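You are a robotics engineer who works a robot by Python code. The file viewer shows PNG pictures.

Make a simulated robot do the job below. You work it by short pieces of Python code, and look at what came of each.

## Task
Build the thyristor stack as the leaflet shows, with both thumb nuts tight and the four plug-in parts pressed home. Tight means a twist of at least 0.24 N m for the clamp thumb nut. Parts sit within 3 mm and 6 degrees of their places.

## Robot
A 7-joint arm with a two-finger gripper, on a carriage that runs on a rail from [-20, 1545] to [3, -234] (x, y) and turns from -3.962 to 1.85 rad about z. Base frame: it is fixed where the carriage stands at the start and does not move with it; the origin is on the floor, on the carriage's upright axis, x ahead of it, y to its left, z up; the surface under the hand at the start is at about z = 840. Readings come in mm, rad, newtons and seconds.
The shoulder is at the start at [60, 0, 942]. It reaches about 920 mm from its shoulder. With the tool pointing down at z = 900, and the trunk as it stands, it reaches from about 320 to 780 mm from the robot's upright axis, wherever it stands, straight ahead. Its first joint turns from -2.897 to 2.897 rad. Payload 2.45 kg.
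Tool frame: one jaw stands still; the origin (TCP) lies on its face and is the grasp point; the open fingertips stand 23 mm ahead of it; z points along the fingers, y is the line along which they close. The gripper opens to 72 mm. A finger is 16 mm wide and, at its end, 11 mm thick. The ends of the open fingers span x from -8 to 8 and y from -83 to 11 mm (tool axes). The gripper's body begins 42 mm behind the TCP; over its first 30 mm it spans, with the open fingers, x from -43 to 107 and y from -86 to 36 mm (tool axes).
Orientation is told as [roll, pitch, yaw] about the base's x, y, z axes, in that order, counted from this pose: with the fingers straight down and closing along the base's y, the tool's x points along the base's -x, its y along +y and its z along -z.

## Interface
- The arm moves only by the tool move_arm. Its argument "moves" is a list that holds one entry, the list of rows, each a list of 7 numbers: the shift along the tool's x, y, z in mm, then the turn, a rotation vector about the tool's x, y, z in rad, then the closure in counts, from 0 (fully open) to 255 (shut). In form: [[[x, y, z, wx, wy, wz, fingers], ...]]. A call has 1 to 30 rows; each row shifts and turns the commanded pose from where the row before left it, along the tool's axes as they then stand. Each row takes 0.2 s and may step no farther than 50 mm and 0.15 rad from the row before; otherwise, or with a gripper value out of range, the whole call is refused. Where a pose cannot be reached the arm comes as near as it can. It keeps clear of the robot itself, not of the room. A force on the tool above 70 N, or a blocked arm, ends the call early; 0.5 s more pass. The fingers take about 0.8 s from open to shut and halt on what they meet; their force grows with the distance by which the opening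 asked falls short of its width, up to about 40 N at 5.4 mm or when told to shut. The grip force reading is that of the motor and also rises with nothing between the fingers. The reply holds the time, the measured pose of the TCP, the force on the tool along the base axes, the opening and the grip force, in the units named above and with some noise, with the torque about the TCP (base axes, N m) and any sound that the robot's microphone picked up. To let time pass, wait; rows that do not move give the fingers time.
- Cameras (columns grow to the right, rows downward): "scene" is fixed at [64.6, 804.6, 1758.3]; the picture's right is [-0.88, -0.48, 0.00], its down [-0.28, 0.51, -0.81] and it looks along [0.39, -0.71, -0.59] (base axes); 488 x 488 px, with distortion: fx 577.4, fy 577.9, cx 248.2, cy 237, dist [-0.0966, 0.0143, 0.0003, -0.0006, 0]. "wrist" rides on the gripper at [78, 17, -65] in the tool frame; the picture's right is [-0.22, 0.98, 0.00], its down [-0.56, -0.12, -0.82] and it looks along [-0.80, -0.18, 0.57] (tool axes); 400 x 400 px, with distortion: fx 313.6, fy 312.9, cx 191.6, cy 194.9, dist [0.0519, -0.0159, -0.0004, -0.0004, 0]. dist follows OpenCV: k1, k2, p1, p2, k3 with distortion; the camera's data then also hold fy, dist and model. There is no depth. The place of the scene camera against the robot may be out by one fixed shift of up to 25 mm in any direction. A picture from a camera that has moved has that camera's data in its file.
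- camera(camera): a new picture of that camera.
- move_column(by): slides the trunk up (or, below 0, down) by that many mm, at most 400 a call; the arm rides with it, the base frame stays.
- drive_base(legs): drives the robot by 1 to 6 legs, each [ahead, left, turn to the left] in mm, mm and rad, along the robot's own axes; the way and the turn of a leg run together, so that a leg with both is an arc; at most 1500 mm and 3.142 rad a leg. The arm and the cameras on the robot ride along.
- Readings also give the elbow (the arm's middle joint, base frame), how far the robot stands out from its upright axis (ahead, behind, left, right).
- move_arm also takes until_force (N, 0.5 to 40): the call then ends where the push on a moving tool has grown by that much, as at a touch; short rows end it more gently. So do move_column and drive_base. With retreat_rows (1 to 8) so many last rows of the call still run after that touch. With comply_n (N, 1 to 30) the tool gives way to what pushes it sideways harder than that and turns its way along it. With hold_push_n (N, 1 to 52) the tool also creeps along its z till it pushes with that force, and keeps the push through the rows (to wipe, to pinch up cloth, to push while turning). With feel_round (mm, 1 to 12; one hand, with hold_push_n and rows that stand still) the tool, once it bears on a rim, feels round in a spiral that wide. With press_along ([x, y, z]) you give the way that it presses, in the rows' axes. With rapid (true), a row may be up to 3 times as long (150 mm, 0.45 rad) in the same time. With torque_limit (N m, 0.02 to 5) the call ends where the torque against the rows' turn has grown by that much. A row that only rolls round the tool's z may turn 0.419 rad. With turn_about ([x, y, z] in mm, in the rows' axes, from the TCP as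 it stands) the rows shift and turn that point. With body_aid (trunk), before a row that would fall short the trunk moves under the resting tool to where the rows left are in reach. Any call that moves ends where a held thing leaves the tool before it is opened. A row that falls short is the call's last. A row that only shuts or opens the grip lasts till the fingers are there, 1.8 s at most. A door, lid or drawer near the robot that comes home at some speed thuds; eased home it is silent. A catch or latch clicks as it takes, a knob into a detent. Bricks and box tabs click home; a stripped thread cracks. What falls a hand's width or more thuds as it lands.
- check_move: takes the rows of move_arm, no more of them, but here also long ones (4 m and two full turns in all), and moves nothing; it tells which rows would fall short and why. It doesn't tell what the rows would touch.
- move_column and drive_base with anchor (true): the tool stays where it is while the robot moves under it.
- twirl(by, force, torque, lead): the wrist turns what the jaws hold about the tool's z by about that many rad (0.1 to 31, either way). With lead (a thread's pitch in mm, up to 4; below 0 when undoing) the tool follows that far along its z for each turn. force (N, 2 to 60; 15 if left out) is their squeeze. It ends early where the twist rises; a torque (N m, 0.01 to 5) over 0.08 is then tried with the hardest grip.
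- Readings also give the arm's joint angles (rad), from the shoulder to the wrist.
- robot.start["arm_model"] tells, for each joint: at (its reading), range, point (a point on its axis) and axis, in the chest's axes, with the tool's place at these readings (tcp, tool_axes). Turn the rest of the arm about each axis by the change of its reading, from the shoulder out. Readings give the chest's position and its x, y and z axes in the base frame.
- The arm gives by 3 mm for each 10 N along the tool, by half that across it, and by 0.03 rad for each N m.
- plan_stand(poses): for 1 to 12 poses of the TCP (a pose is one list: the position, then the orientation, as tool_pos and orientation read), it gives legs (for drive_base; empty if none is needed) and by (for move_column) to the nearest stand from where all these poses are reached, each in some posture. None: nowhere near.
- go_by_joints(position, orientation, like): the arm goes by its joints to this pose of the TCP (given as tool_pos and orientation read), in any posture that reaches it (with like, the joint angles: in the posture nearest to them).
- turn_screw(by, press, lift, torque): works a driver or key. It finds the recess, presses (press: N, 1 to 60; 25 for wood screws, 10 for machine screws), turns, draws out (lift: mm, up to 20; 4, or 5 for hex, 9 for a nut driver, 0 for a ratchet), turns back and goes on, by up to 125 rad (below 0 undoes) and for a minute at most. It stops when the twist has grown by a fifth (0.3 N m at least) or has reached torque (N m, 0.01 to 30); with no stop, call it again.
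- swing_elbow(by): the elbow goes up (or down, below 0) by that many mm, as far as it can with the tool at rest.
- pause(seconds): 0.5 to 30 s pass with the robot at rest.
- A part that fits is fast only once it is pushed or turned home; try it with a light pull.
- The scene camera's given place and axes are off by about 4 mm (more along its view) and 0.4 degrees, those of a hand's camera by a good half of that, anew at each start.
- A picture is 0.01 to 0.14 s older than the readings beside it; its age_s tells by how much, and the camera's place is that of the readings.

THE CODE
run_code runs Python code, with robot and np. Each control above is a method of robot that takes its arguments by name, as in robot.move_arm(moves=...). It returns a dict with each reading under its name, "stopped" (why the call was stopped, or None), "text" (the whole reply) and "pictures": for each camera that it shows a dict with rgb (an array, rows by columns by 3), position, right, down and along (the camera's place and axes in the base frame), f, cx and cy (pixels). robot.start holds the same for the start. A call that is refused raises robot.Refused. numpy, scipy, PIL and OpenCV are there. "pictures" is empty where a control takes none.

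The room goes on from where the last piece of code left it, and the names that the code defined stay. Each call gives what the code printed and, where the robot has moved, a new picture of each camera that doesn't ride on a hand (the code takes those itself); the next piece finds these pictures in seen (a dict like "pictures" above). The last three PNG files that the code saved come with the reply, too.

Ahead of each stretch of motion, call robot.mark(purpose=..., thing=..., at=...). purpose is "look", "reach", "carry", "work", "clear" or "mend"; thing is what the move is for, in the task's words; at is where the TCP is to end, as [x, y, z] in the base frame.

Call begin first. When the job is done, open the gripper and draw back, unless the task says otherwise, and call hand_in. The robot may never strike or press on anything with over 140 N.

Request:
begin()

```text
The code runs in /workdir/runs/start0.
time: 0.0
tool_pos: [363.2, -411.0, 1091.2]
orientation: [0.001, 0.001, 0.0]
contact_force: [0.2, 0.3, -0.1]
torque: [0.01, 0.0, 0.01]
opening: 71.9
grasp_force: 0.1
joint angles: [0.96, 0.377, 0.037, 1.412, -0.496, 1.614, -1.405]
elbow: [168.7, -153.8, 1305.9]
trunk travel left (down, up): [-425.0, 165.0]
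robot x, y, heading: [1.4, 1.0, -0.002]
stands out: [423.0, 228.0, 1757.0, 496.0]
chest position: [1.0, -0.4, 941.5]
chest axes: [[1.0, 0.0, 0.0], [0.0, 1.0, 0.0], [0.0, 0.0, 1.0]]
at 0 s; pictures: scene
```

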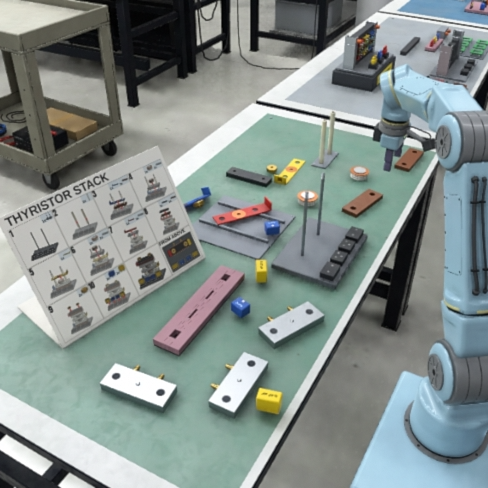

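```python
import numpy as np, cv2, os
from PIL import Image
print(os.getcwd())
s=robot.start
for k,v in s.items():
    if k!='pictures': print(k,':',v)
for k,v in s['pictures'].items():
    print(k,{a:b for a,b in v.items() if a!='rgb'})
w=robot.camera(camera='wrist')
print(w['text'])
print({a:b for a,b in w['pictures']['wrist'].items() if a!='rgb'})
Image.fromarray(w['pictures']['wrist']['rgb']).resize((800,800),Image.LANCZOS).save('w0.png')
im=s['pictures']['scene']['rgb']
Image.fromarray(im).resize((1464,1464),Image.LANCZOS).save('s0.png')
Image.fromarray(im[140:350,0:210]).resize((1260,1260),Image.LANCZOS).save('leaf.png')
```

```text
/workdir/runs/start0
stopped : None
text : time: 0.0
tool_pos: [363.2, -411.0, 1091.2]
orientation: [0.001, 0.001, 0.0]
contact_force: [0.2, 0.3, -0.1]
torque: [0.01, 0.0, 0.01]
opening: 71.9
grasp_force: 0.1
joint angles: [0.96, 0.377, 0.037, 1.412, -0.496, 1.614, -1.405]
elbow: [168.7, -153.8, 1305.9]
trunk travel left (down, up): [-425.0, 165.0]
robot x, y, heading: [1.4, 1.0, -0.002]
stands out: [423.0, 228.0, 1757.0, 496.0]
chest position: [1.0, -0.4, 941.5]
chest axes: [[1.0, 0.0, 0.0], [0.0, 1.0, 0.0], [0.0, 0.0, 1.0]]
time : 0.0
tool_pos : [363.2, -411.0, 1091.2]
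orientation : [0.001, 0.001, 0.0]
contact_force : [0.2, 0.3, -0.1]
torque : [0.01, 0.0, 0.01]
opening : 71.9
grasp_force : 0.1
joint angles : [0.96, 0.377, 0.037, 1.412, -0.496, 1.614, -1.405]
elbow : [168.7, -153.8, 1305.9]
trunk travel left (down, up) : [-425.0, 165.0]
robot x, y, heading : [1.4, 1.0, -0.002]
stands out : [423.0, 228.0, 1757.0, 496.0]
chest position : [1.0, -0.4, 941.5]
chest axes : [[1.0, 0.0, 0.0], [0.0, 1.0, 0.0], [0.0, 0.0, 1.0]]
arm_model : {'at': [0.96045, 0.37786, 0.03683, 1.4118, -0.49532, 1.6146, -1.40482], 'range': [[-2.86234, 2.86234], [-1.46608, 2.05949], [-2.56563, 2.56563], [0.03491, 2.56563], [-2.86234, 2.86234], [-2.86234, 2.86234], [-3.00197, 3.00197]], 'point': [[60.0, 0.0, -168.4], [60.0, 0.0, 0.0], [85.7, -36.8, 113.2], [167.4, -151.0, 363.1], [233.0, -238.7, 378.0], [362.8, -410.3, 330.2], [362.8, -410.3, 260.2]], 'axis': [[0.0, 0.0, -1.0], [0.8194, 0.5732, 0.0], [0.2115, -0.3023, 0.9295], [0.7993, 0.6008, 0.0136], [0.5889, -0.7785, -0.2169], [0.8542, 0.143, -0.4999], [0.0004, -0.0002, -1.0]], 'slides': [False, False, False, False, False, False, False], 'tcp': [362.9, -410.3, 148.6], 'tool_axes': [[-1.0, 0.0, -0.0004], [0.0, 1.0, -0.0002], [0.0004, -0.0002, -1.0]]}
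scene {'position': array([  64.6,  804.6, 1758.3]), 'right': array([-0.8771, -0.4803,  0.    ]), 'down': array([-0.2819,  0.5147, -0.8097]), 'along': array([ 0.3889, -0.7102, -0.5869]), 'f': 577.4, 'cx': 248.2, 'cy': 237.0, 'fy': 577.9, 'dist': array([-0.0966,  0.0143,  0.0003, -0.0006,  0.    ]), 'model': 'radial', 'age_s': 0.053}
wrist {'position': array([ 284.6, -391.5, 1155.7]), 'right': array([0.2185, 0.9758, 0.001 ]), 'down': array([ 0.5602, -0.1263,  0.8186]), 'along': array([ 0.799 , -0.1783, -0.5743]), 'f': 313.6, 'cx': 191.6, 'cy': 194.9, 'fy': 312.9, 'dist': array([ 0.0519, -0.0159, -0.0004, -0.0004,  0.    ]), 'model': 'radial', 'age_s': 0.02}
taken
{'position': array([ 284.6, -391.5, 1155.7]), 'right': array([0.2185, 0.9758, 0.001 ]), 'down': array([ 0.5602, -0.1263,  0.8186]), 'along': array([ 0.799 , -0.1783, -0.5743]), 'f': 313.6, 'cx': 191.6, 'cy': 194.9, 'fy': 312.9, 'dist': array([ 0.0519, -0.0159, -0.0004, -0.0004,  0.    ]), 'model': 'radial', 'age_s': 0.02}
at 0 s; pictures: w0.png, s0.png, leaf.png
```

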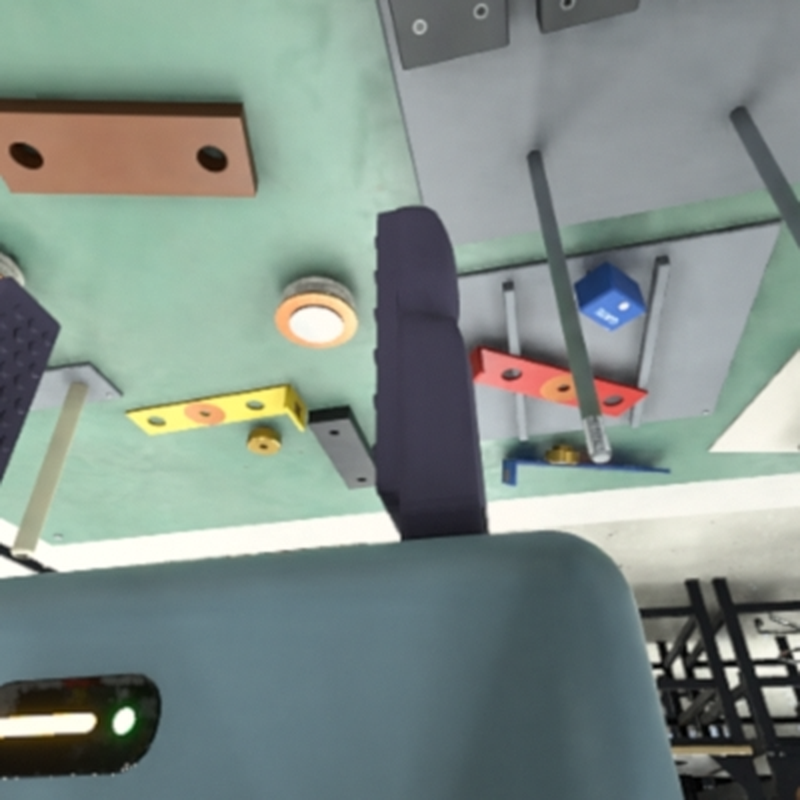

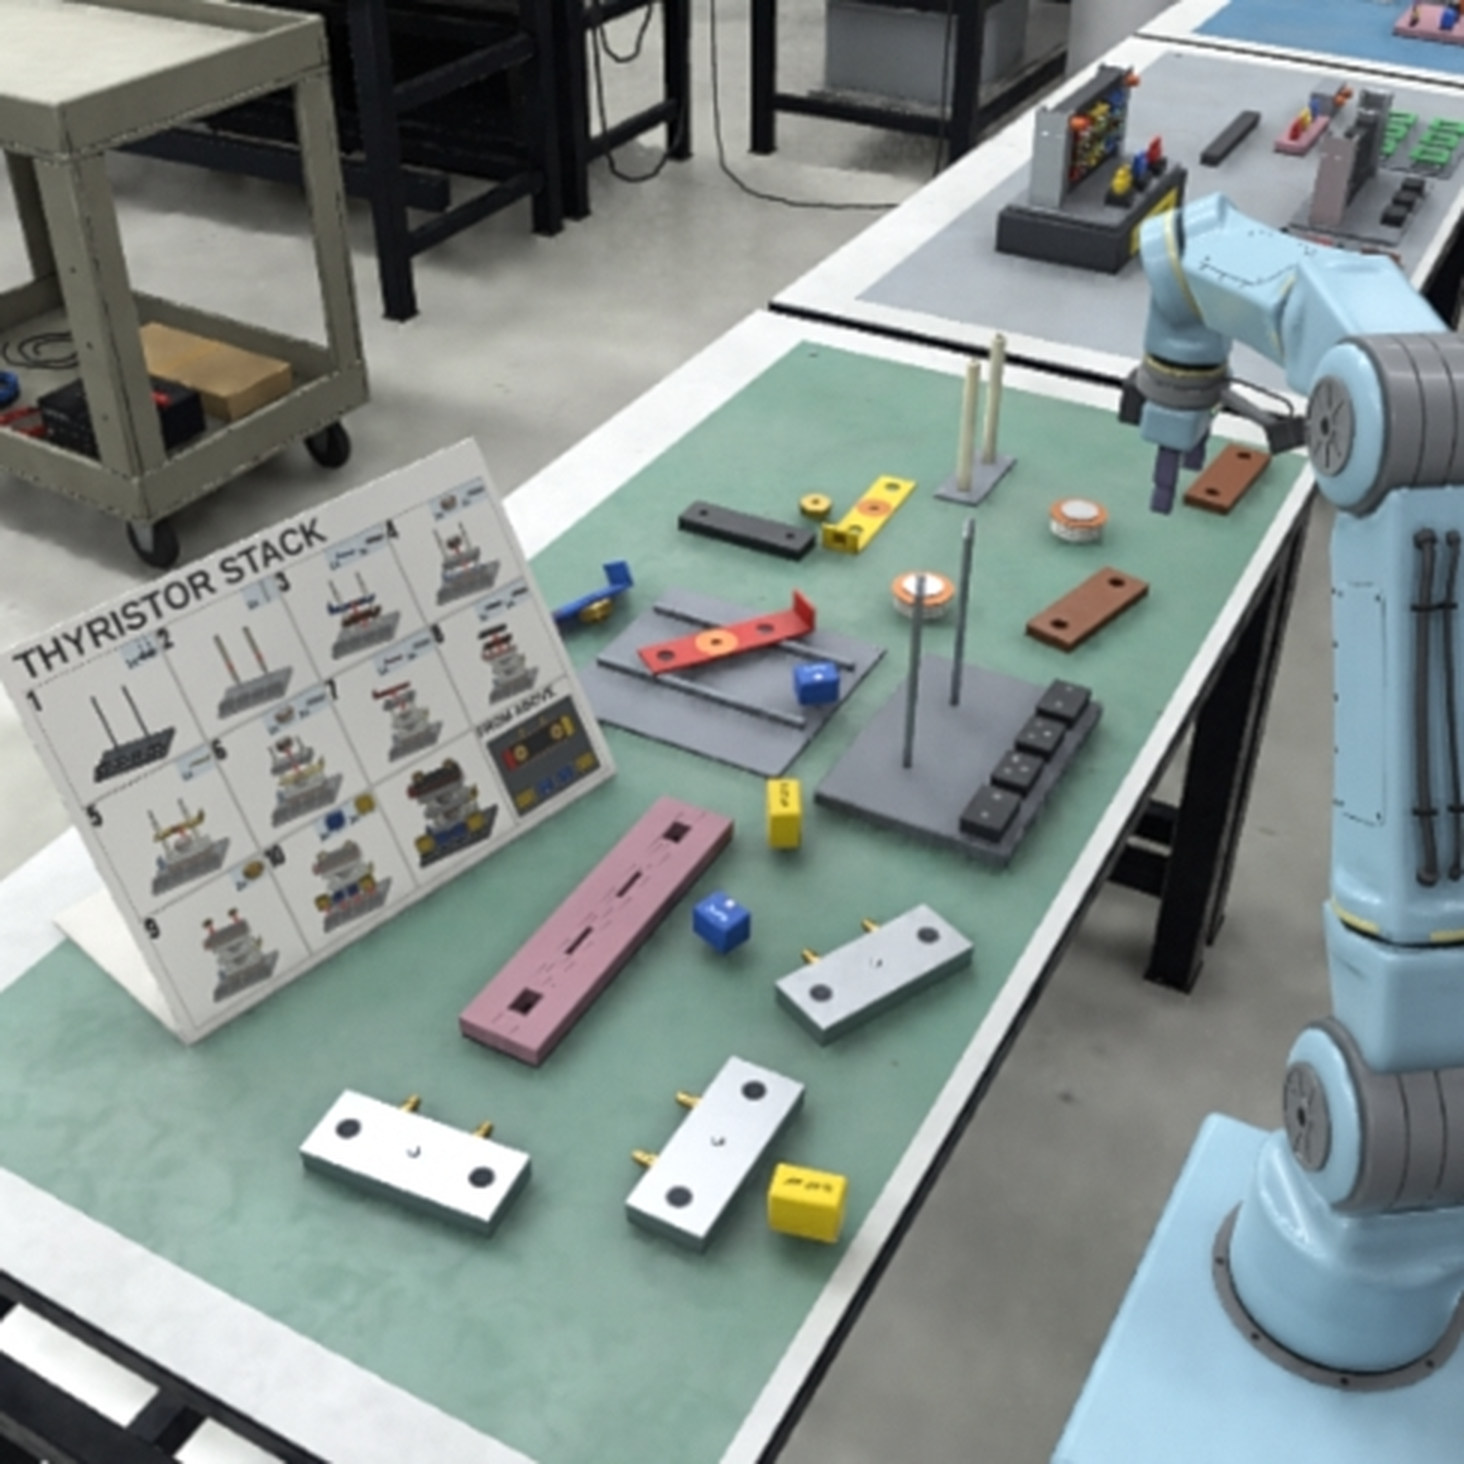

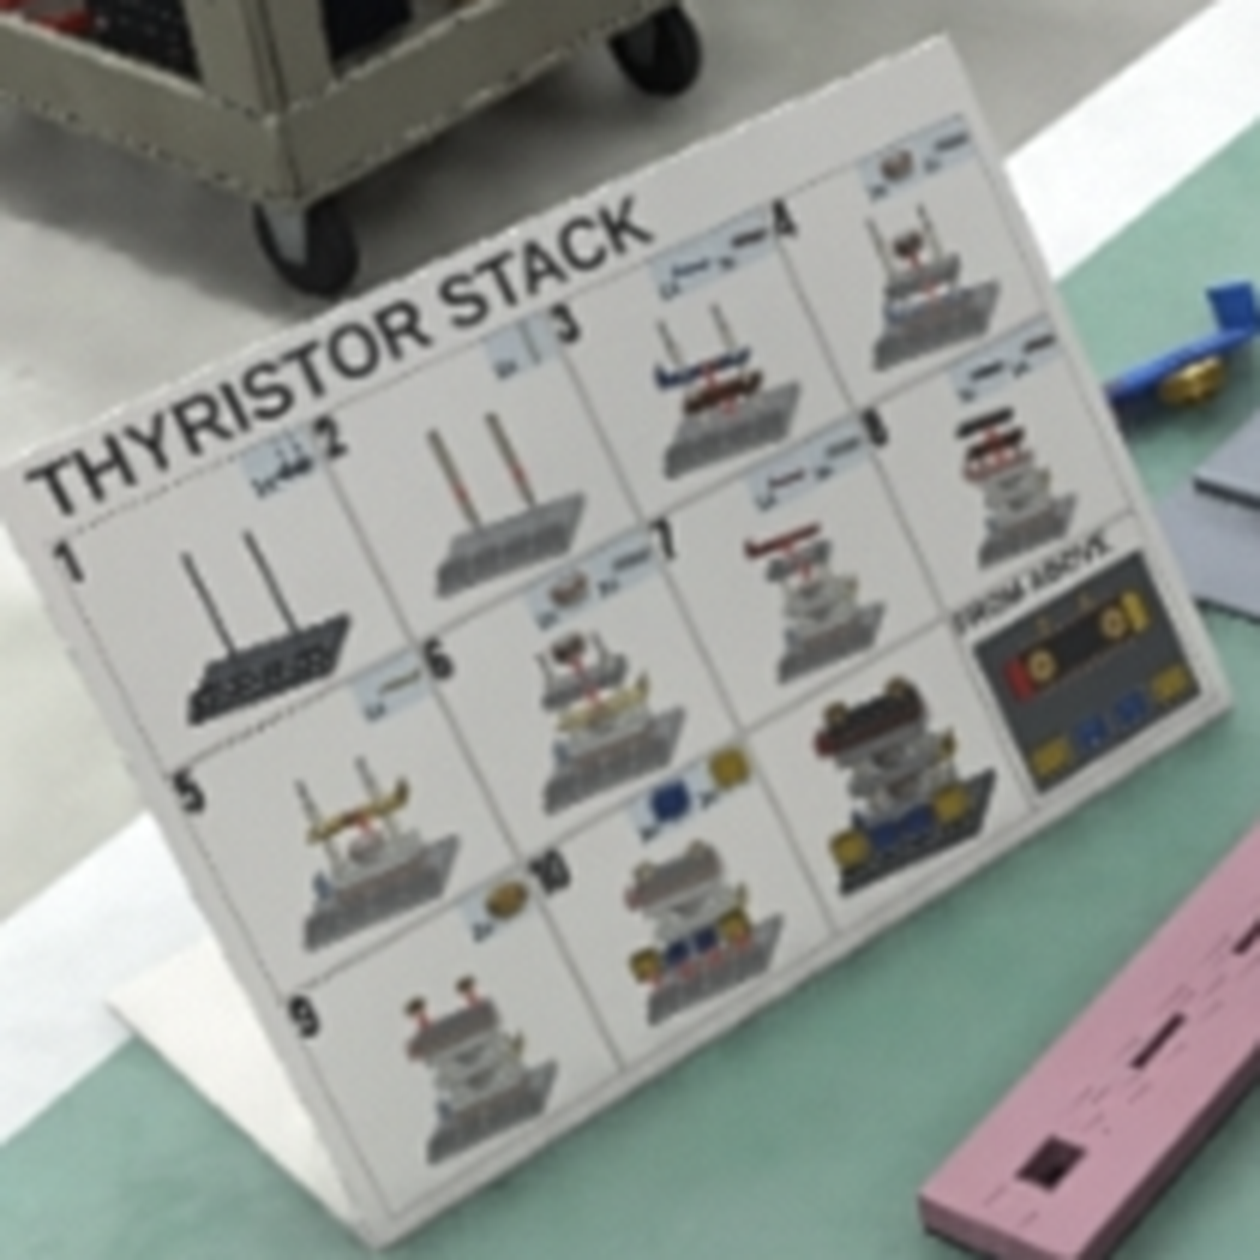

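```python
from scipy.spatial.transform import Rotation as Rot
from PIL import ImageDraw
import time, pickle
def camK(c): return np.array([[c['f'],0,c['cx']],[0,c['fy'],c['cy']],[0,0,1.]])
def camR(c):
    M=np.stack([c['right'],c['down'],c['along']],1).astype(float)
    U,_,Vt=np.linalg.svd(M); return U@Vt
def ray(c,uv):
    uv=np.array(uv,float).reshape(-1,1,2)
    n=cv2.undistortPoints(uv,camK(c),np.array(c['dist'],float)).reshape(-1,2)
    d=np.c_[n,np.ones(len(n))]@camR(c).T
    return d/np.linalg.norm(d,axis=1,keepdims=True)
def onz(c,uv,z):
    d=ray(c,uv); p=np.array(c['position'],float)
    t=(z-p[2])/d[:,2]
    r=p+d*t[:,None]
    return r[0] if len(r)==1 else r
def proj(c,P):
    P=np.array(P,float).reshape(-1,3)
    q=(P-np.array(c['position'],float))@camR(c)
    uv,_=cv2.projectPoints(q,np.zeros(3),np.zeros(3),camK(c),np.array(c['dist'],float))
    uv=uv.reshape(-1,2)
    return uv[0] if len(uv)==1 else uv
def tri(obs):
    A=np.zeros((3,3));b=np.zeros(3)
    for c,uv in obs:
        d=ray(c,uv)[0];M=np.eye(3)-np.outer(d,d);A+=M;b+=M@np.array(c['position'],float)
    P=np.linalg.solve(A,b)
    return P,[np.round(proj(c,P)-np.array(uv),1) for c,uv in obs]
def snap(cam,n=6):
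    ps=[robot.camera(camera=cam)['pictures'][cam] for i in range(n)]
    c=dict(ps[-1]); c['rgb']=np.mean([p['rgb'].astype(float) for p in ps],0).round().astype(np.uint8)
    for k in ['position','right','down','along']:
        c[k]=np.mean([p[k] for p in ps],0)
    return c
def show(c,name,box=None,scale=None,grid=True,pts=None,lines=None,gain=1.0):
    im=c['rgb']; H,W=im.shape[:2]
    if box is None: box=(0,0,W,H)
    x0,y0,x1,y1=[int(v) for v in box]
    x0=max(x0,0);y0=max(y0,0);x1=min(x1,W);y1=min(y1,H)
    if scale is None: scale=max(1,int(1200/max(x1-x0,y1-y0)))
    cr=im[y0:y1,x0:x1]
    if gain!=1.0: cr=(255*(cr/255.)**(1/gain)).astype(np.uint8)
    I=Image.fromarray(cr).resize(((x1-x0)*scale,(y1-y0)*scale),Image.BICUBIC)
    d=ImageDraw.Draw(I)
    T=lambda u,v:((u-x0+.5)*scale,(v-y0+.5)*scale)
    if grid:
        st=10 if (x1-x0)<=160 else (20 if (x1-x0)<=300 else 50)
        for u in range((x0//st+1)*st,x1,st):
            X=T(u,0)[0]; d.line([X,0,X,10],fill=(255,0,0)); d.text((X+2,10),str(u),fill=(255,0,0))
            for v in range((y0//st+1)*st,y1,st):
                Y=T(0,v)[1]; d.ellipse([X-1,Y-1,X+1,Y+1],fill=(255,0,255))
        for v in range((y0//st+1)*st,y1,st):
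            Y=T(0,v)[1]; d.line([0,Y,10,Y],fill=(255,0,0)); d.text((12,Y-5),str(v),fill=(255,0,0))
    if pts is not None:
        for p in np.array(pts).reshape(-1,2):
            X,Y=T(*p); d.line([X-5,Y,X+5,Y],fill=(255,0,0)); d.line([X,Y-5,X,Y+5],fill=(255,0,0))
    if lines is not None:
        for L in lines:
            d.line([T(*p) for p in L],fill=(255,0,0))
    I.save(name)
S0=snap('scene',12); W0=snap('wrist',12)
show(S0,'a.png',(180,100,340,260))
show(S0,'b.png',(240,100,440,300))
show(S0,'c.png',(90,240,340,430))
```

```text
at 0 s; pictures: a.png, b.png, c.png
```

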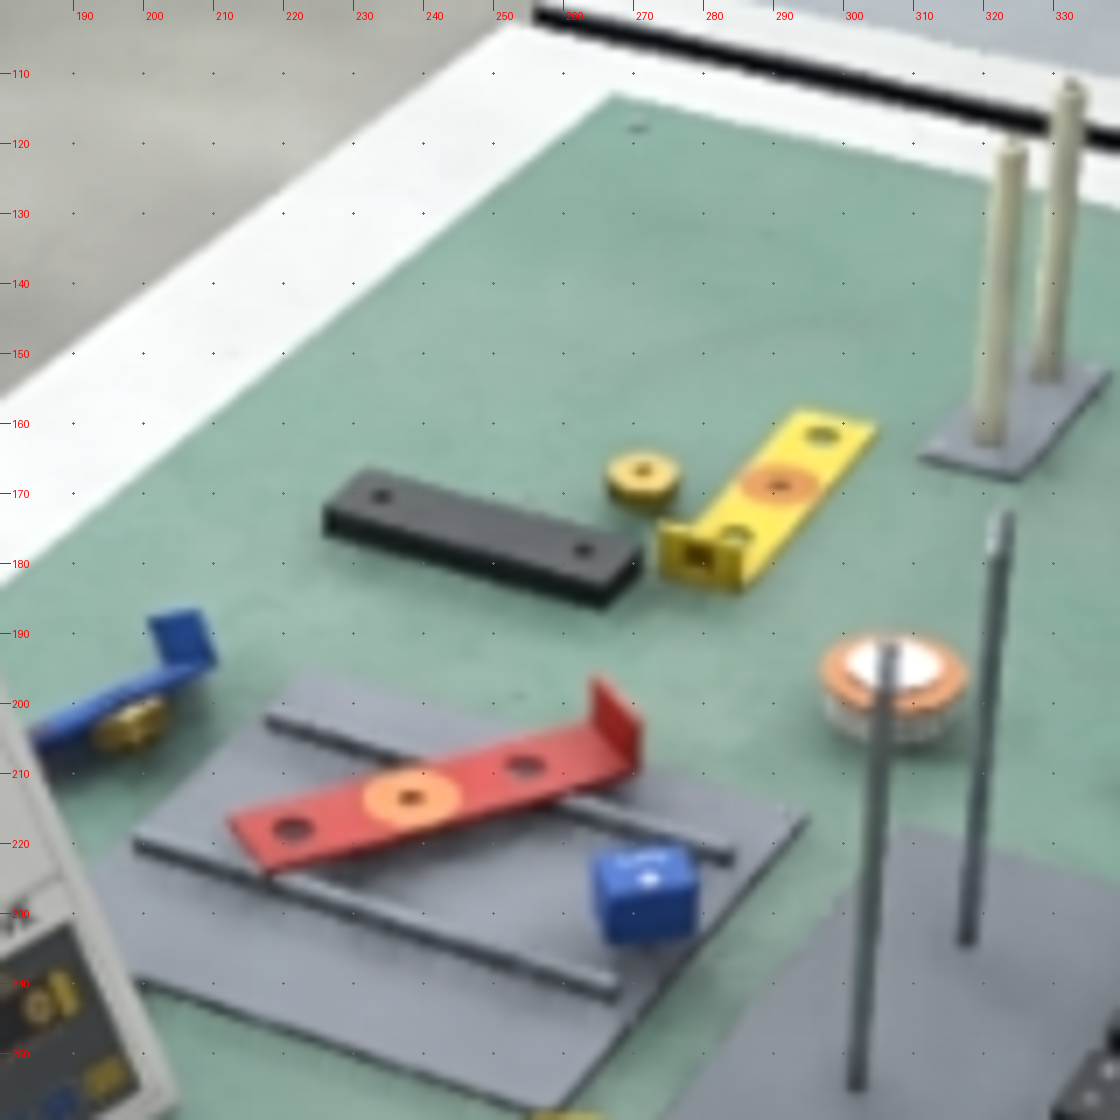

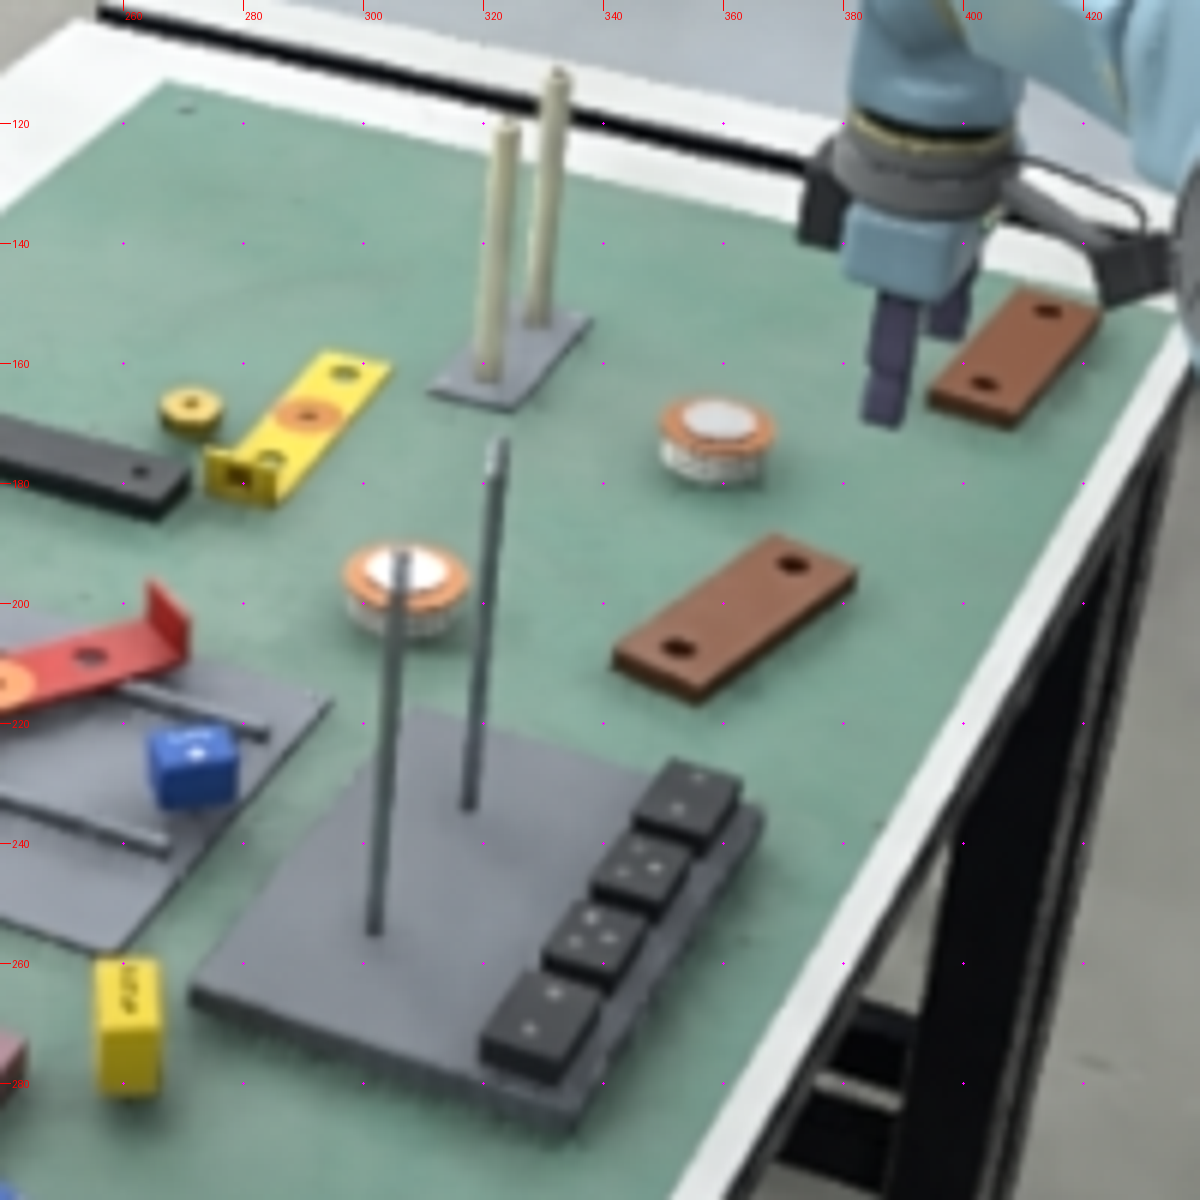

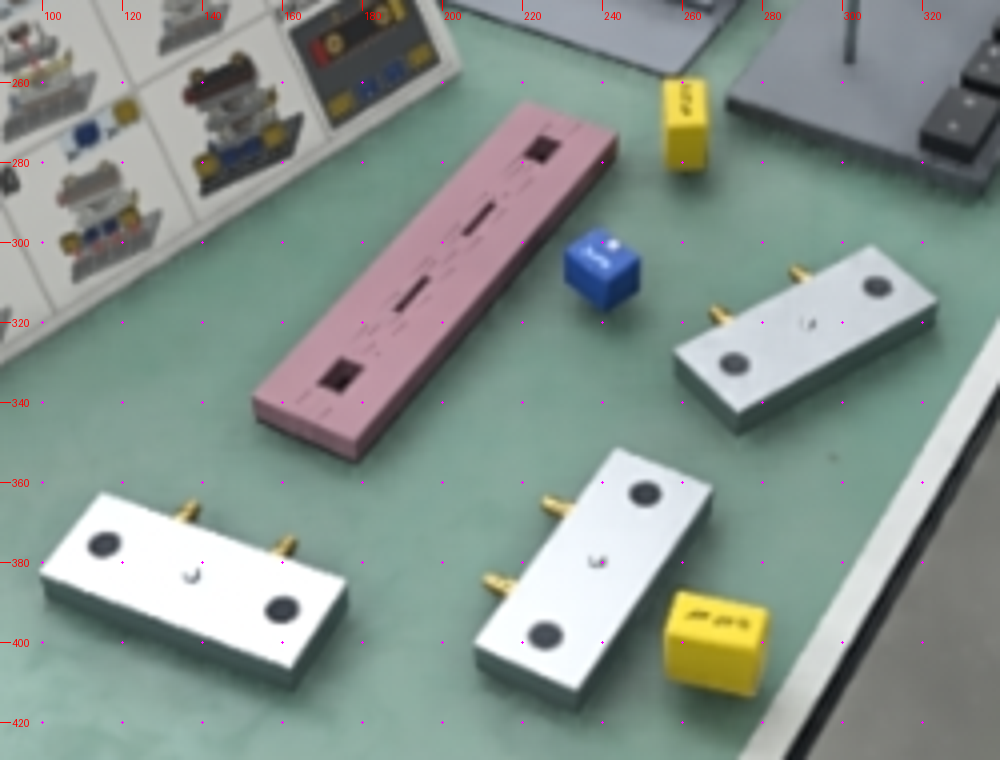

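```python
show(W0,'a.png',(0,30,200,260))
show(W0,'b.png',(180,0,400,260))
def rectify(c,name,z,xr,yr,s=1.5):
    # top view: up = +x, left = +y
    xs=np.arange(xr[1],xr[0],-1/s); ys=np.arange(yr[1],yr[0],-1/s)
    X,Y=np.meshgrid(xs,ys,indexing='ij')
    P=np.c_[X.ravel(),Y.ravel(),np.full(X.size,z)]
    uv=proj(c,P).reshape(X.shape+(2,)).astype(np.float32)
    q=((P-c['position'])@camR(c)); bad=(q[:,2]<=0)|(np.hypot(q[:,0],q[:,1])>1.1*q[:,2])
    uv[bad.reshape(X.shape)]=-10
    im=cv2.remap(c['rgb'],uv[...,0],uv[...,1],cv2.INTER_CUBIC)
    I=Image.fromarray(im); d=ImageDraw.Draw(I)
    st=100 if xr[1]-xr[0]>400 else (20 if xr[1]-xr[0]>120 else 10)
    for x in range(int(np.ceil(xr[0]/st))*st,int(xr[1]),st):
        d.text((2,(xr[1]-x)*s-5),str(x),fill=(255,0,0))
        for y in range(int(np.ceil(yr[0]/st))*st,int(yr[1]),st):
            X0,Y0=(yr[1]-y)*s,(xr[1]-x)*s
            d.ellipse([X0-1.5,Y0-1.5,X0+1.5,Y0+1.5],fill=(255,0,255))
    for y in range(int(np.ceil(yr[0]/st))*st,int(yr[1]),st):
        d.text(((yr[1]-y)*s-10,2),str(y),fill=(255,0,0))
    if name: I.save(name)
    return im
_=rectify(S0,'c.png',840,(200,1100),(-1000,500),1.0)
```

```text
at 0 s; pictures: a.png, b.png, c.png
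```

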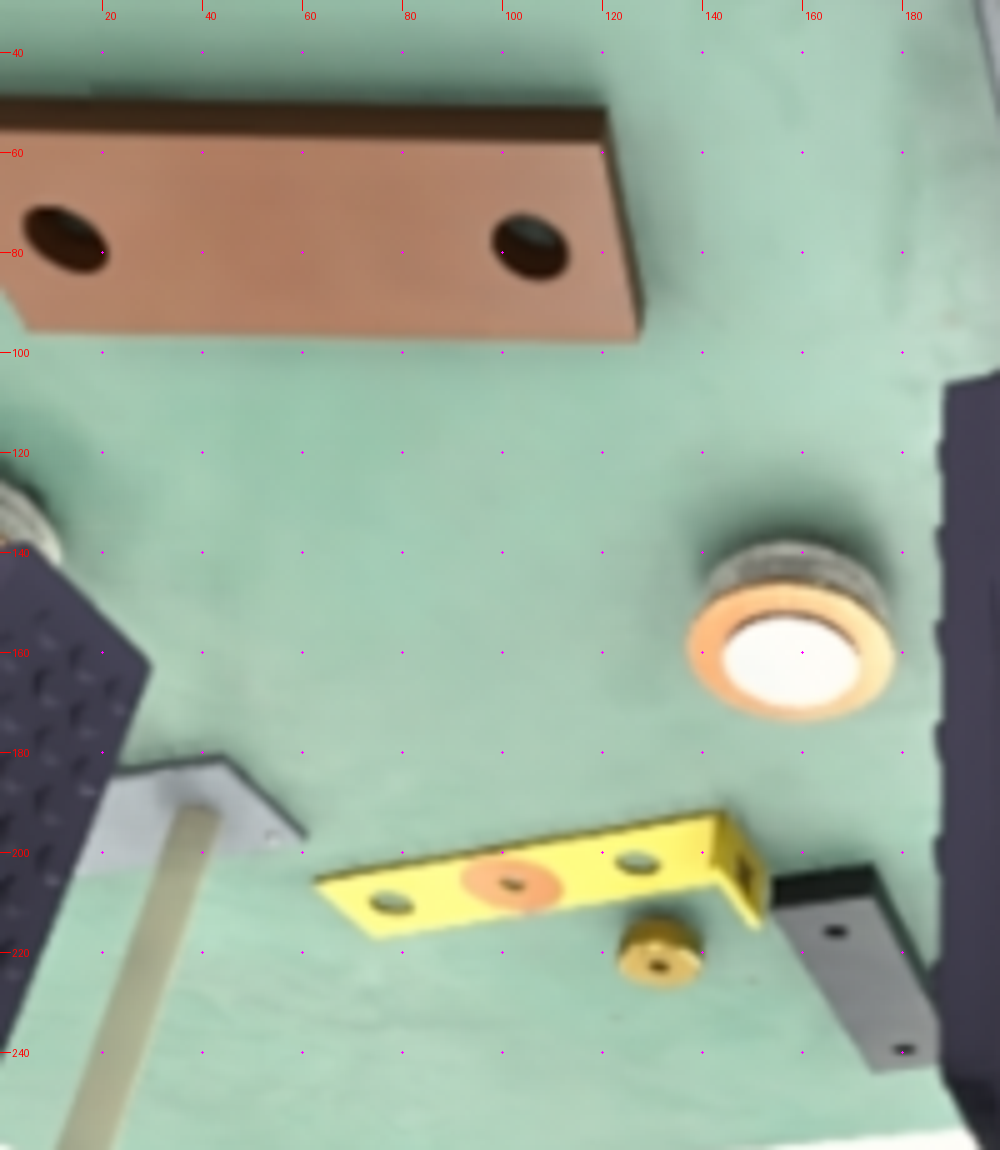

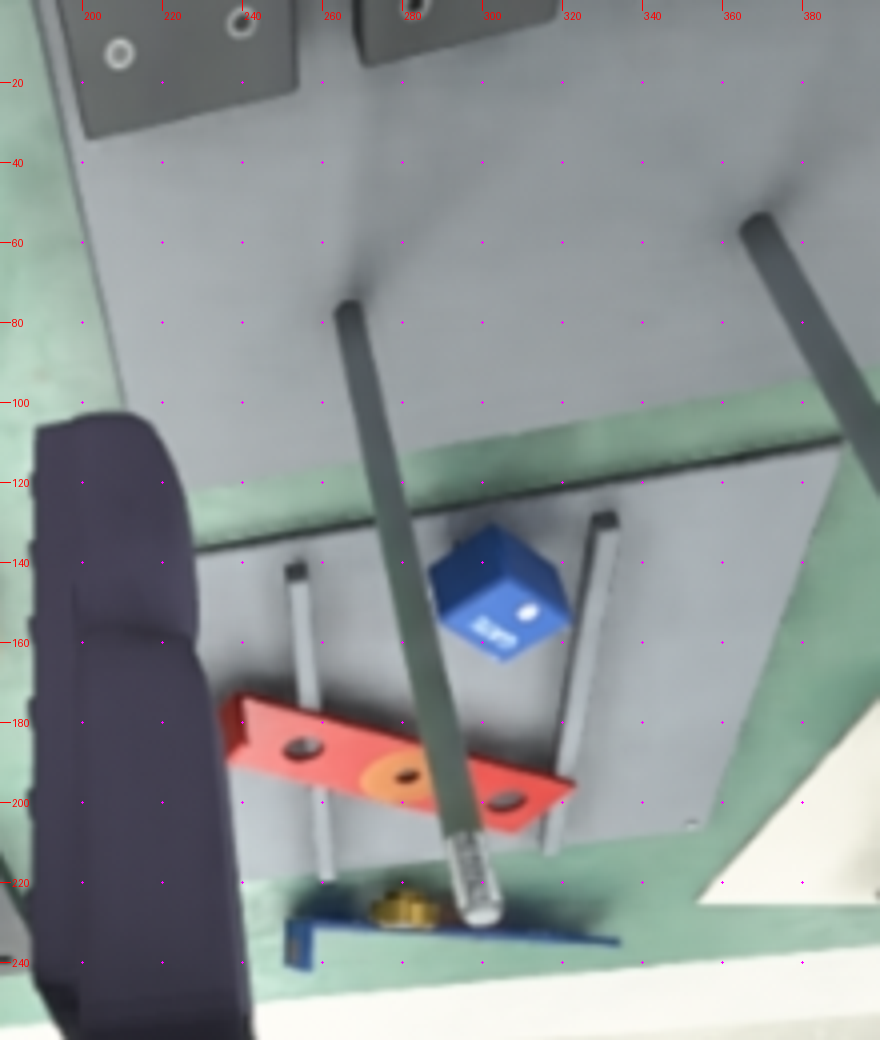

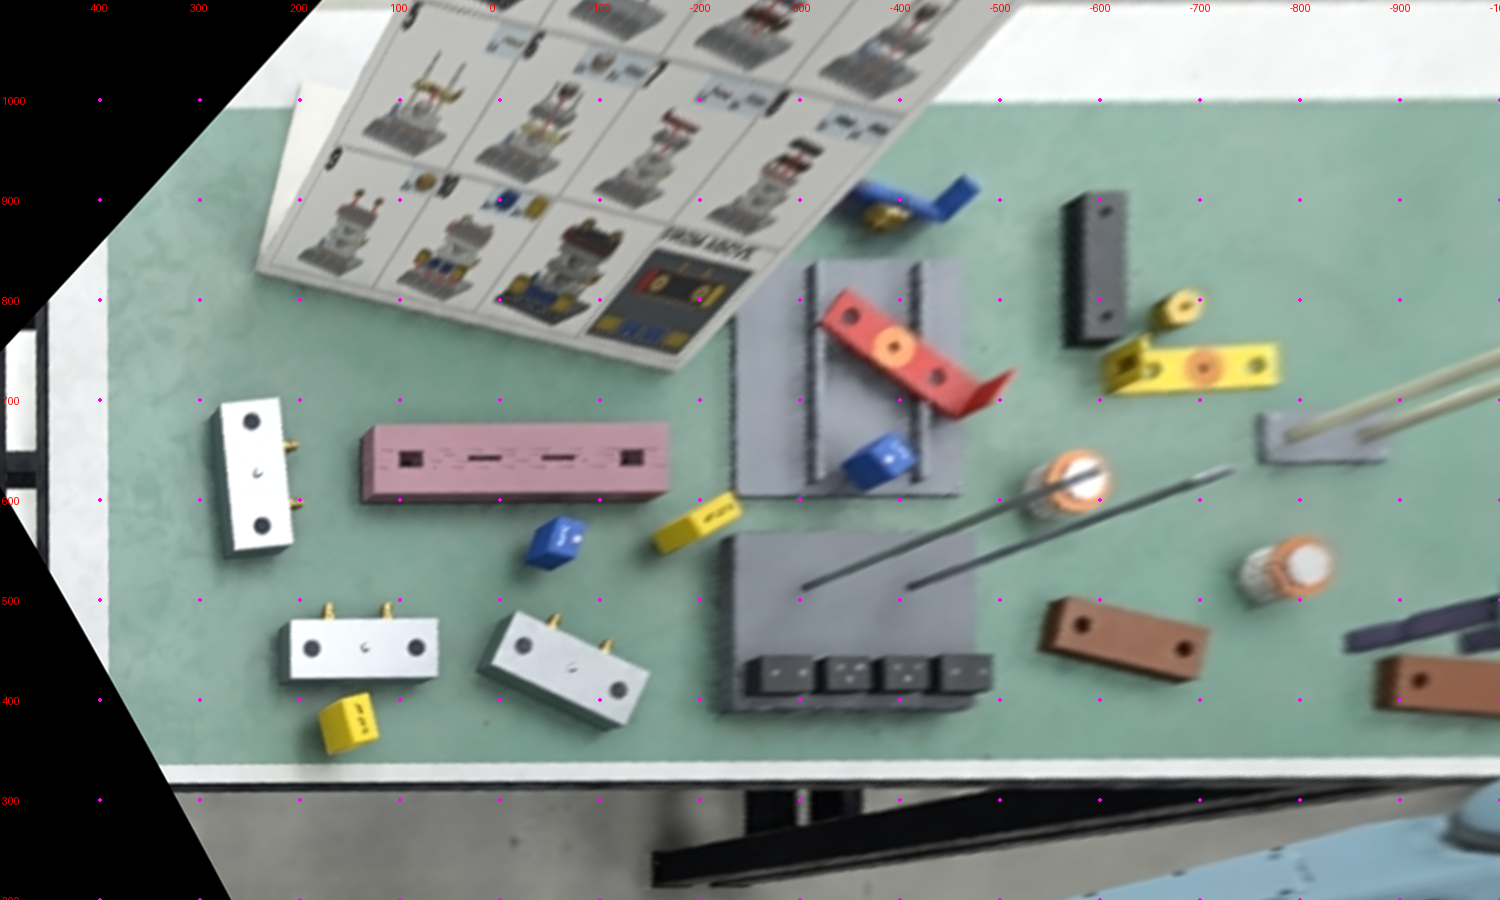

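```python
corr={'br1a':((352.3,207.3),(105.7,79)),'br1b':((371.5,193.5),(12.8,77.5)),'yc':((290.8,168.8),(102.1,206.4)),'yh':((297,161.7),(78,210)),
'nut':((271.4,166.9),(131.4,222.7)),'bk1':((263,178.2),(166.7,215.8)),'bk2':((234,170.5),(180.3,239.4)),'rc':((238.2,213.4),(281.2,193.6)),
'r1':((254.6,208.8),(255,186.4)),'r2':((221.3,218),(306,199.5)),'gd':((272.3,225),(311.4,152.4)),'rodb1':((317.7,234),(266.6,77)),'rodb2':((301.8,254.7),(368.5,55.5)),
'rodt1':((322.4,173.2),(300.3,228)),'thy':((307.3,194.4),(157.8,162)),'so1':((355.8,229),(209.3,12.8)),'so2':((352.4,234.2),(239.6,5))}
for k,(a,b) in corr.items():
    P,e=tri([(S0,a),(W0,b)]); print(k,P.round(1),e)
def R_from(o):
    return Rot.from_euler('xyz',o).as_matrix()@np.diag([-1.,1,-1])
R0=R_from(s['orientation']); p0=np.array(s['tool_pos'])
tips=[p0+R0@np.array(v) for v in [(8,0,23),(-8,0,23),(8,11,23),(-8,11,23),(8,-72,23),(-8,-72,23),(8,-83,23),(-8,-83,23)]]
show(S0,'a.png',(360,120,440,200),pts=proj(S0,tips))
show(W0,'b.png',(0,80,260,280),pts=proj(W0,tips+[p0]))
```

```text
br1a [ 454.9 -516.5  882.2] [array([0.7, 0.7]), array([0.5, 3. ])]
br1b [ 427.4 -594.5  894.3] [array([0.5, 0.5]), array([0.6, 2.2])]
yc [ 705.9 -648.4  863.6] [array([0.6, 3. ]), array([-1.5,  5.3])]
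yh [ 706.1 -694.4  865.6] [array([0.5, 3.3]), array([-1.9,  5.7])]
nut [ 757.  -613.6  872.8] [array([0.5, 3.2]), array([-1.6,  5.3])]
bk1 [ 749.3 -543.2  871.2] [array([0.7, 3. ]), array([-1.2,  5.1])]
bk2 [ 852.  -544.9  868. ] [array([0.5, 3.3]), array([-1.3,  4.8])]
rc [ 721.5 -343.3  871.1] [array([1. , 2.7]), array([-0.8,  4.8])]
r1 [ 691.2 -383.1  872.6] [array([1.1, 2.7]), array([-0.8,  5.2])]
r2 [ 751.6 -303.3  869.2] [array([1.1, 2.9]), array([-0.8,  5. ])]
gd [ 601.1 -311.8  894.3] [array([1. , 1.9]), array([-0.7,  4.6])]
rodb1 [ 492.3 -359.9  876. ] [array([0.7, 0.9]), array([-0.1,  3.2])]
rodb2 [ 494.4 -264.3  871.7] [array([0.8, 0.9]), array([-0.5,  3.4])]
rodt1 [ 494.2 -361.4 1052.8] [array([0.7, 2.5]), array([-1.7,  8.7])]
thy [ 586.7 -505.6  886.1] [array([0.9, 2.2]), array([-0.6,  5. ])]
so1 [ 407.  -404.4  896.1] [array([0.1, 0.1]), array([0. , 0.4])]
so2 [ 407.4 -380.7  894.2] [array([0.1, 0.1]), array([0. , 0.3])]
at 0 s; pictures: a.png, b.png
```

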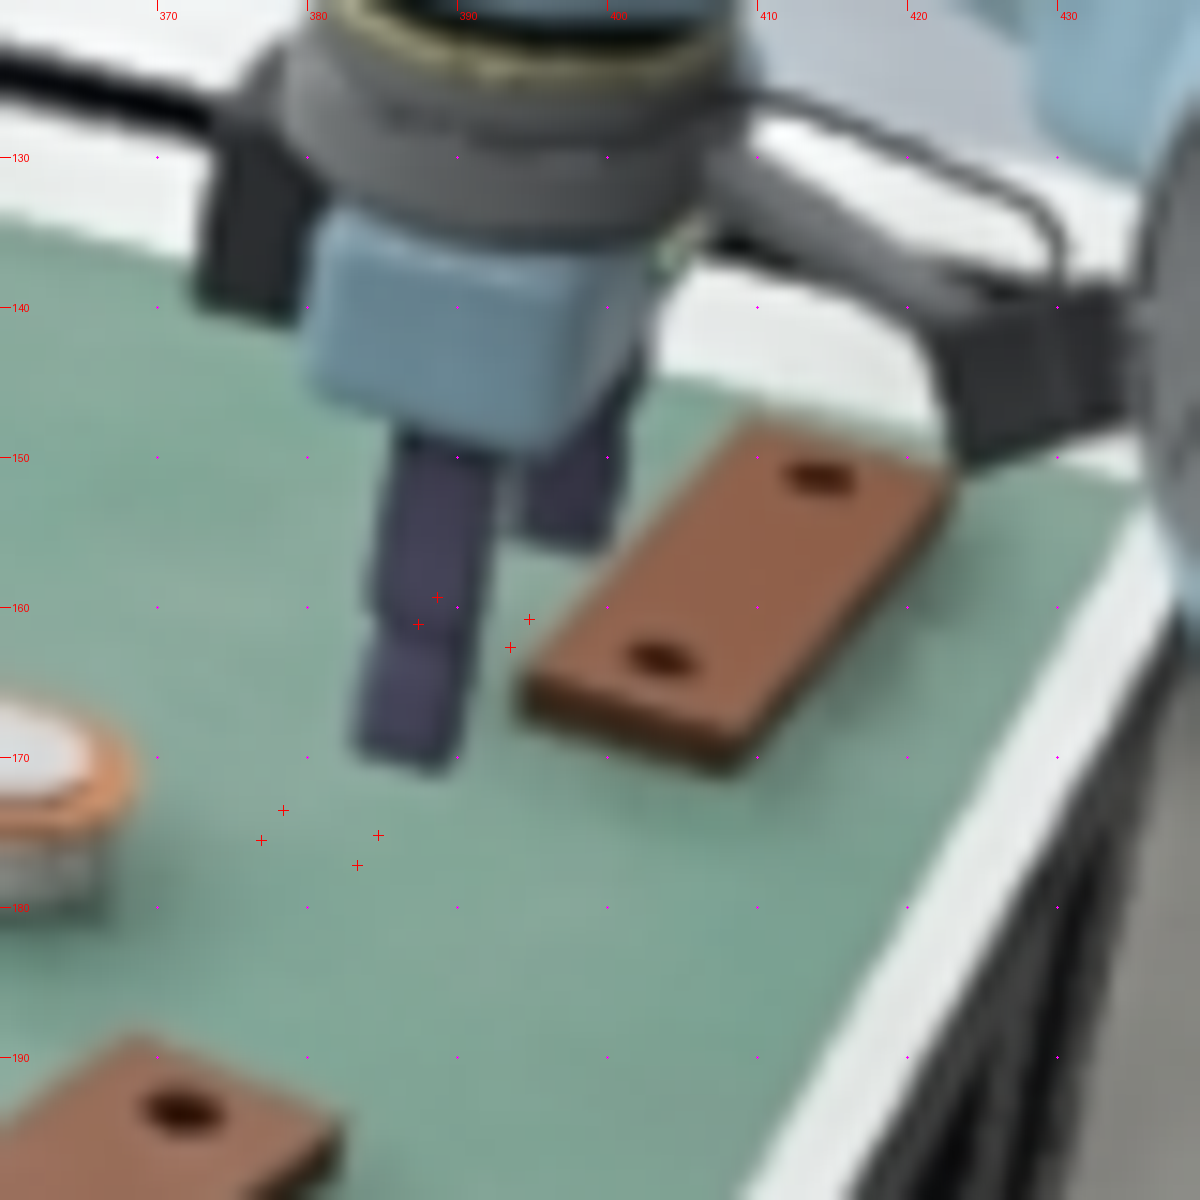

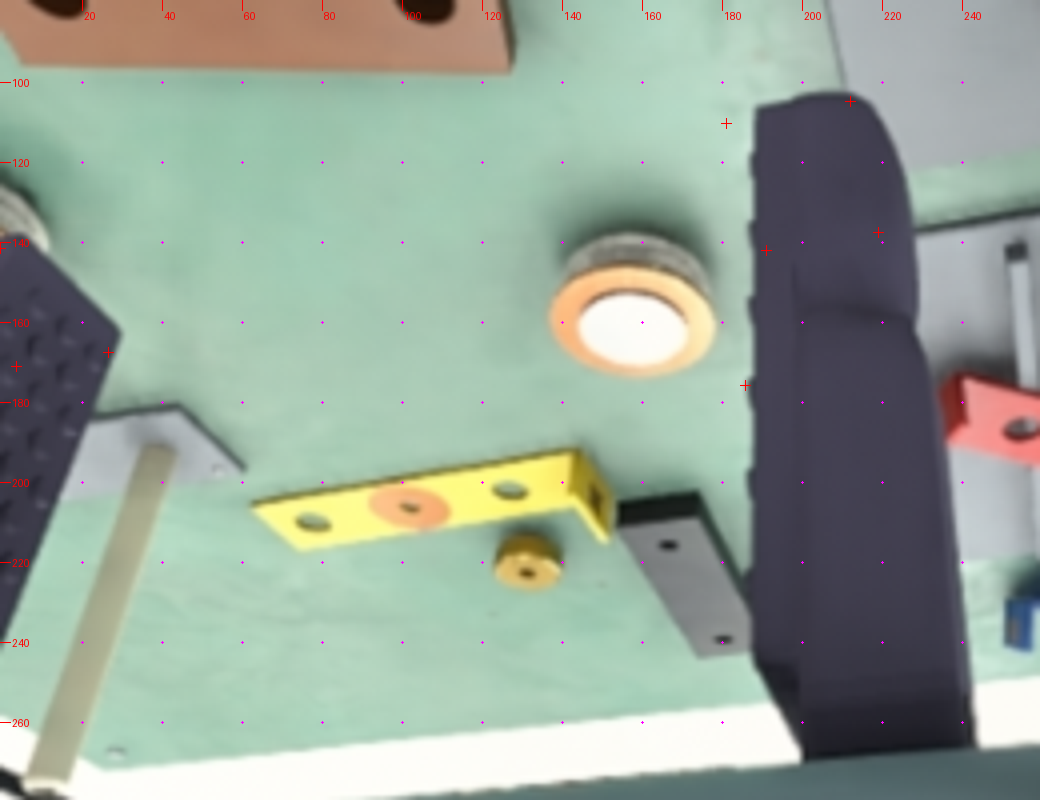

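```python
from scipy.optimize import least_squares
def adj(c,x):
    c=dict(c); R=Rot.from_rotvec(x[3:6]).as_matrix()
    c['position']=np.array(c['position'])+x[:3]
    for k in ['right','down','along']: c[k]=R@np.array(c[k])
    return c
keys=list(corr)
fing=[(p0+R0@np.array([-8,7,23]),(382.9,169.6)),(p0+R0@np.array([8,7,23]),(389.3,171.2)),(p0+R0@np.array([8,-72,23]),(399.8,156.5))]
def res(x):
    cs=adj(S0,x[:6]); cw=adj(W0,x[6:12]); r=[]
    P=x[12:].reshape(-1,3)
    for k,p in zip(keys,P):
        r+=list((proj(cs,p)-corr[k][0])/0.4)+list((proj(cw,p)-corr[k][1])/0.6)
    for p,uv in fing: r+=list((proj(cs,p)-uv)/0.6)
    r+=list(x[:3]/15)+list(x[3:6]/0.005)+list(x[6:9]/2)+list(x[9:12]/0.004)
    d=dict(zip(keys,P))
    r+=[(d['yc'][2]-843.5)/2,(d['yh'][2]-843.5)/2,(d['br1a'][2]-d['br1b'][2])/.5,(d['bk1'][2]-d['bk2'][2])/.5,(d['rodb1'][2]-d['rodb2'][2])/.5,(d['rodb1'][0]-d['rodt1'][0])/.5,(d['rodb1'][1]-d['rodt1'][1])/.5]
    return np.array(r)
x0=np.r_[np.zeros(12),np.concatenate([tri([(S0,corr[k][0]),(W0,corr[k][1])])[0] for k in keys])]
sol=least_squares(res,x0); x=sol.x
print(x[:6].round(4),x[6:12].round(4),sol.cost)
for k,p in zip(keys,x[12:].reshape(-1,3)): print(k,p.round(1))
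XS=x[:6].copy()
SC=adj(S0,XS)
_=rectify(SC,'c.png',840,(200,1100),(-1000,500),1.0)
show(S0,'a.png',(0,130,220,360))
```

```text
[ 8.62230e+00 -4.72130e+00 -1.04515e+01  5.50000e-03  4.10000e-03
  4.70000e-03] [ 2.5980e-01 -3.7740e-01  1.1577e+00 -7.0000e-04 -6.6000e-03 -2.0000e-03] 7.83019019661048
br1a [ 472.7 -530.4  853.9]
br1b [ 450.  -627.5  853.9]
yc [ 726.9 -660.5  843.2]
yh [ 728.5 -709.8  843.6]
nut [ 776.3 -621.6  855.4]
bk1 [ 767.7 -548.4  854.5]
bk2 [ 868.6 -547.5  854.4]
rc [ 735.3 -340.8  858.6]
r1 [ 706.  -382.   858.6]
r2 [ 764.6 -299.6  857.7]
gd [ 613.9 -308.1  881.4]
rodb1 [ 506.  -358.3  858.3]
rodb2 [ 504.9 -258.5  858.3]
rodt1 [ 506.2 -358.2 1042.8]
thy [ 605.  -512.7  865.7]
so1 [ 419.4 -406.3  875.2]
so2 [ 419.2 -380.7  874.9]
at 0 s; pictures: c.png, a.png
```

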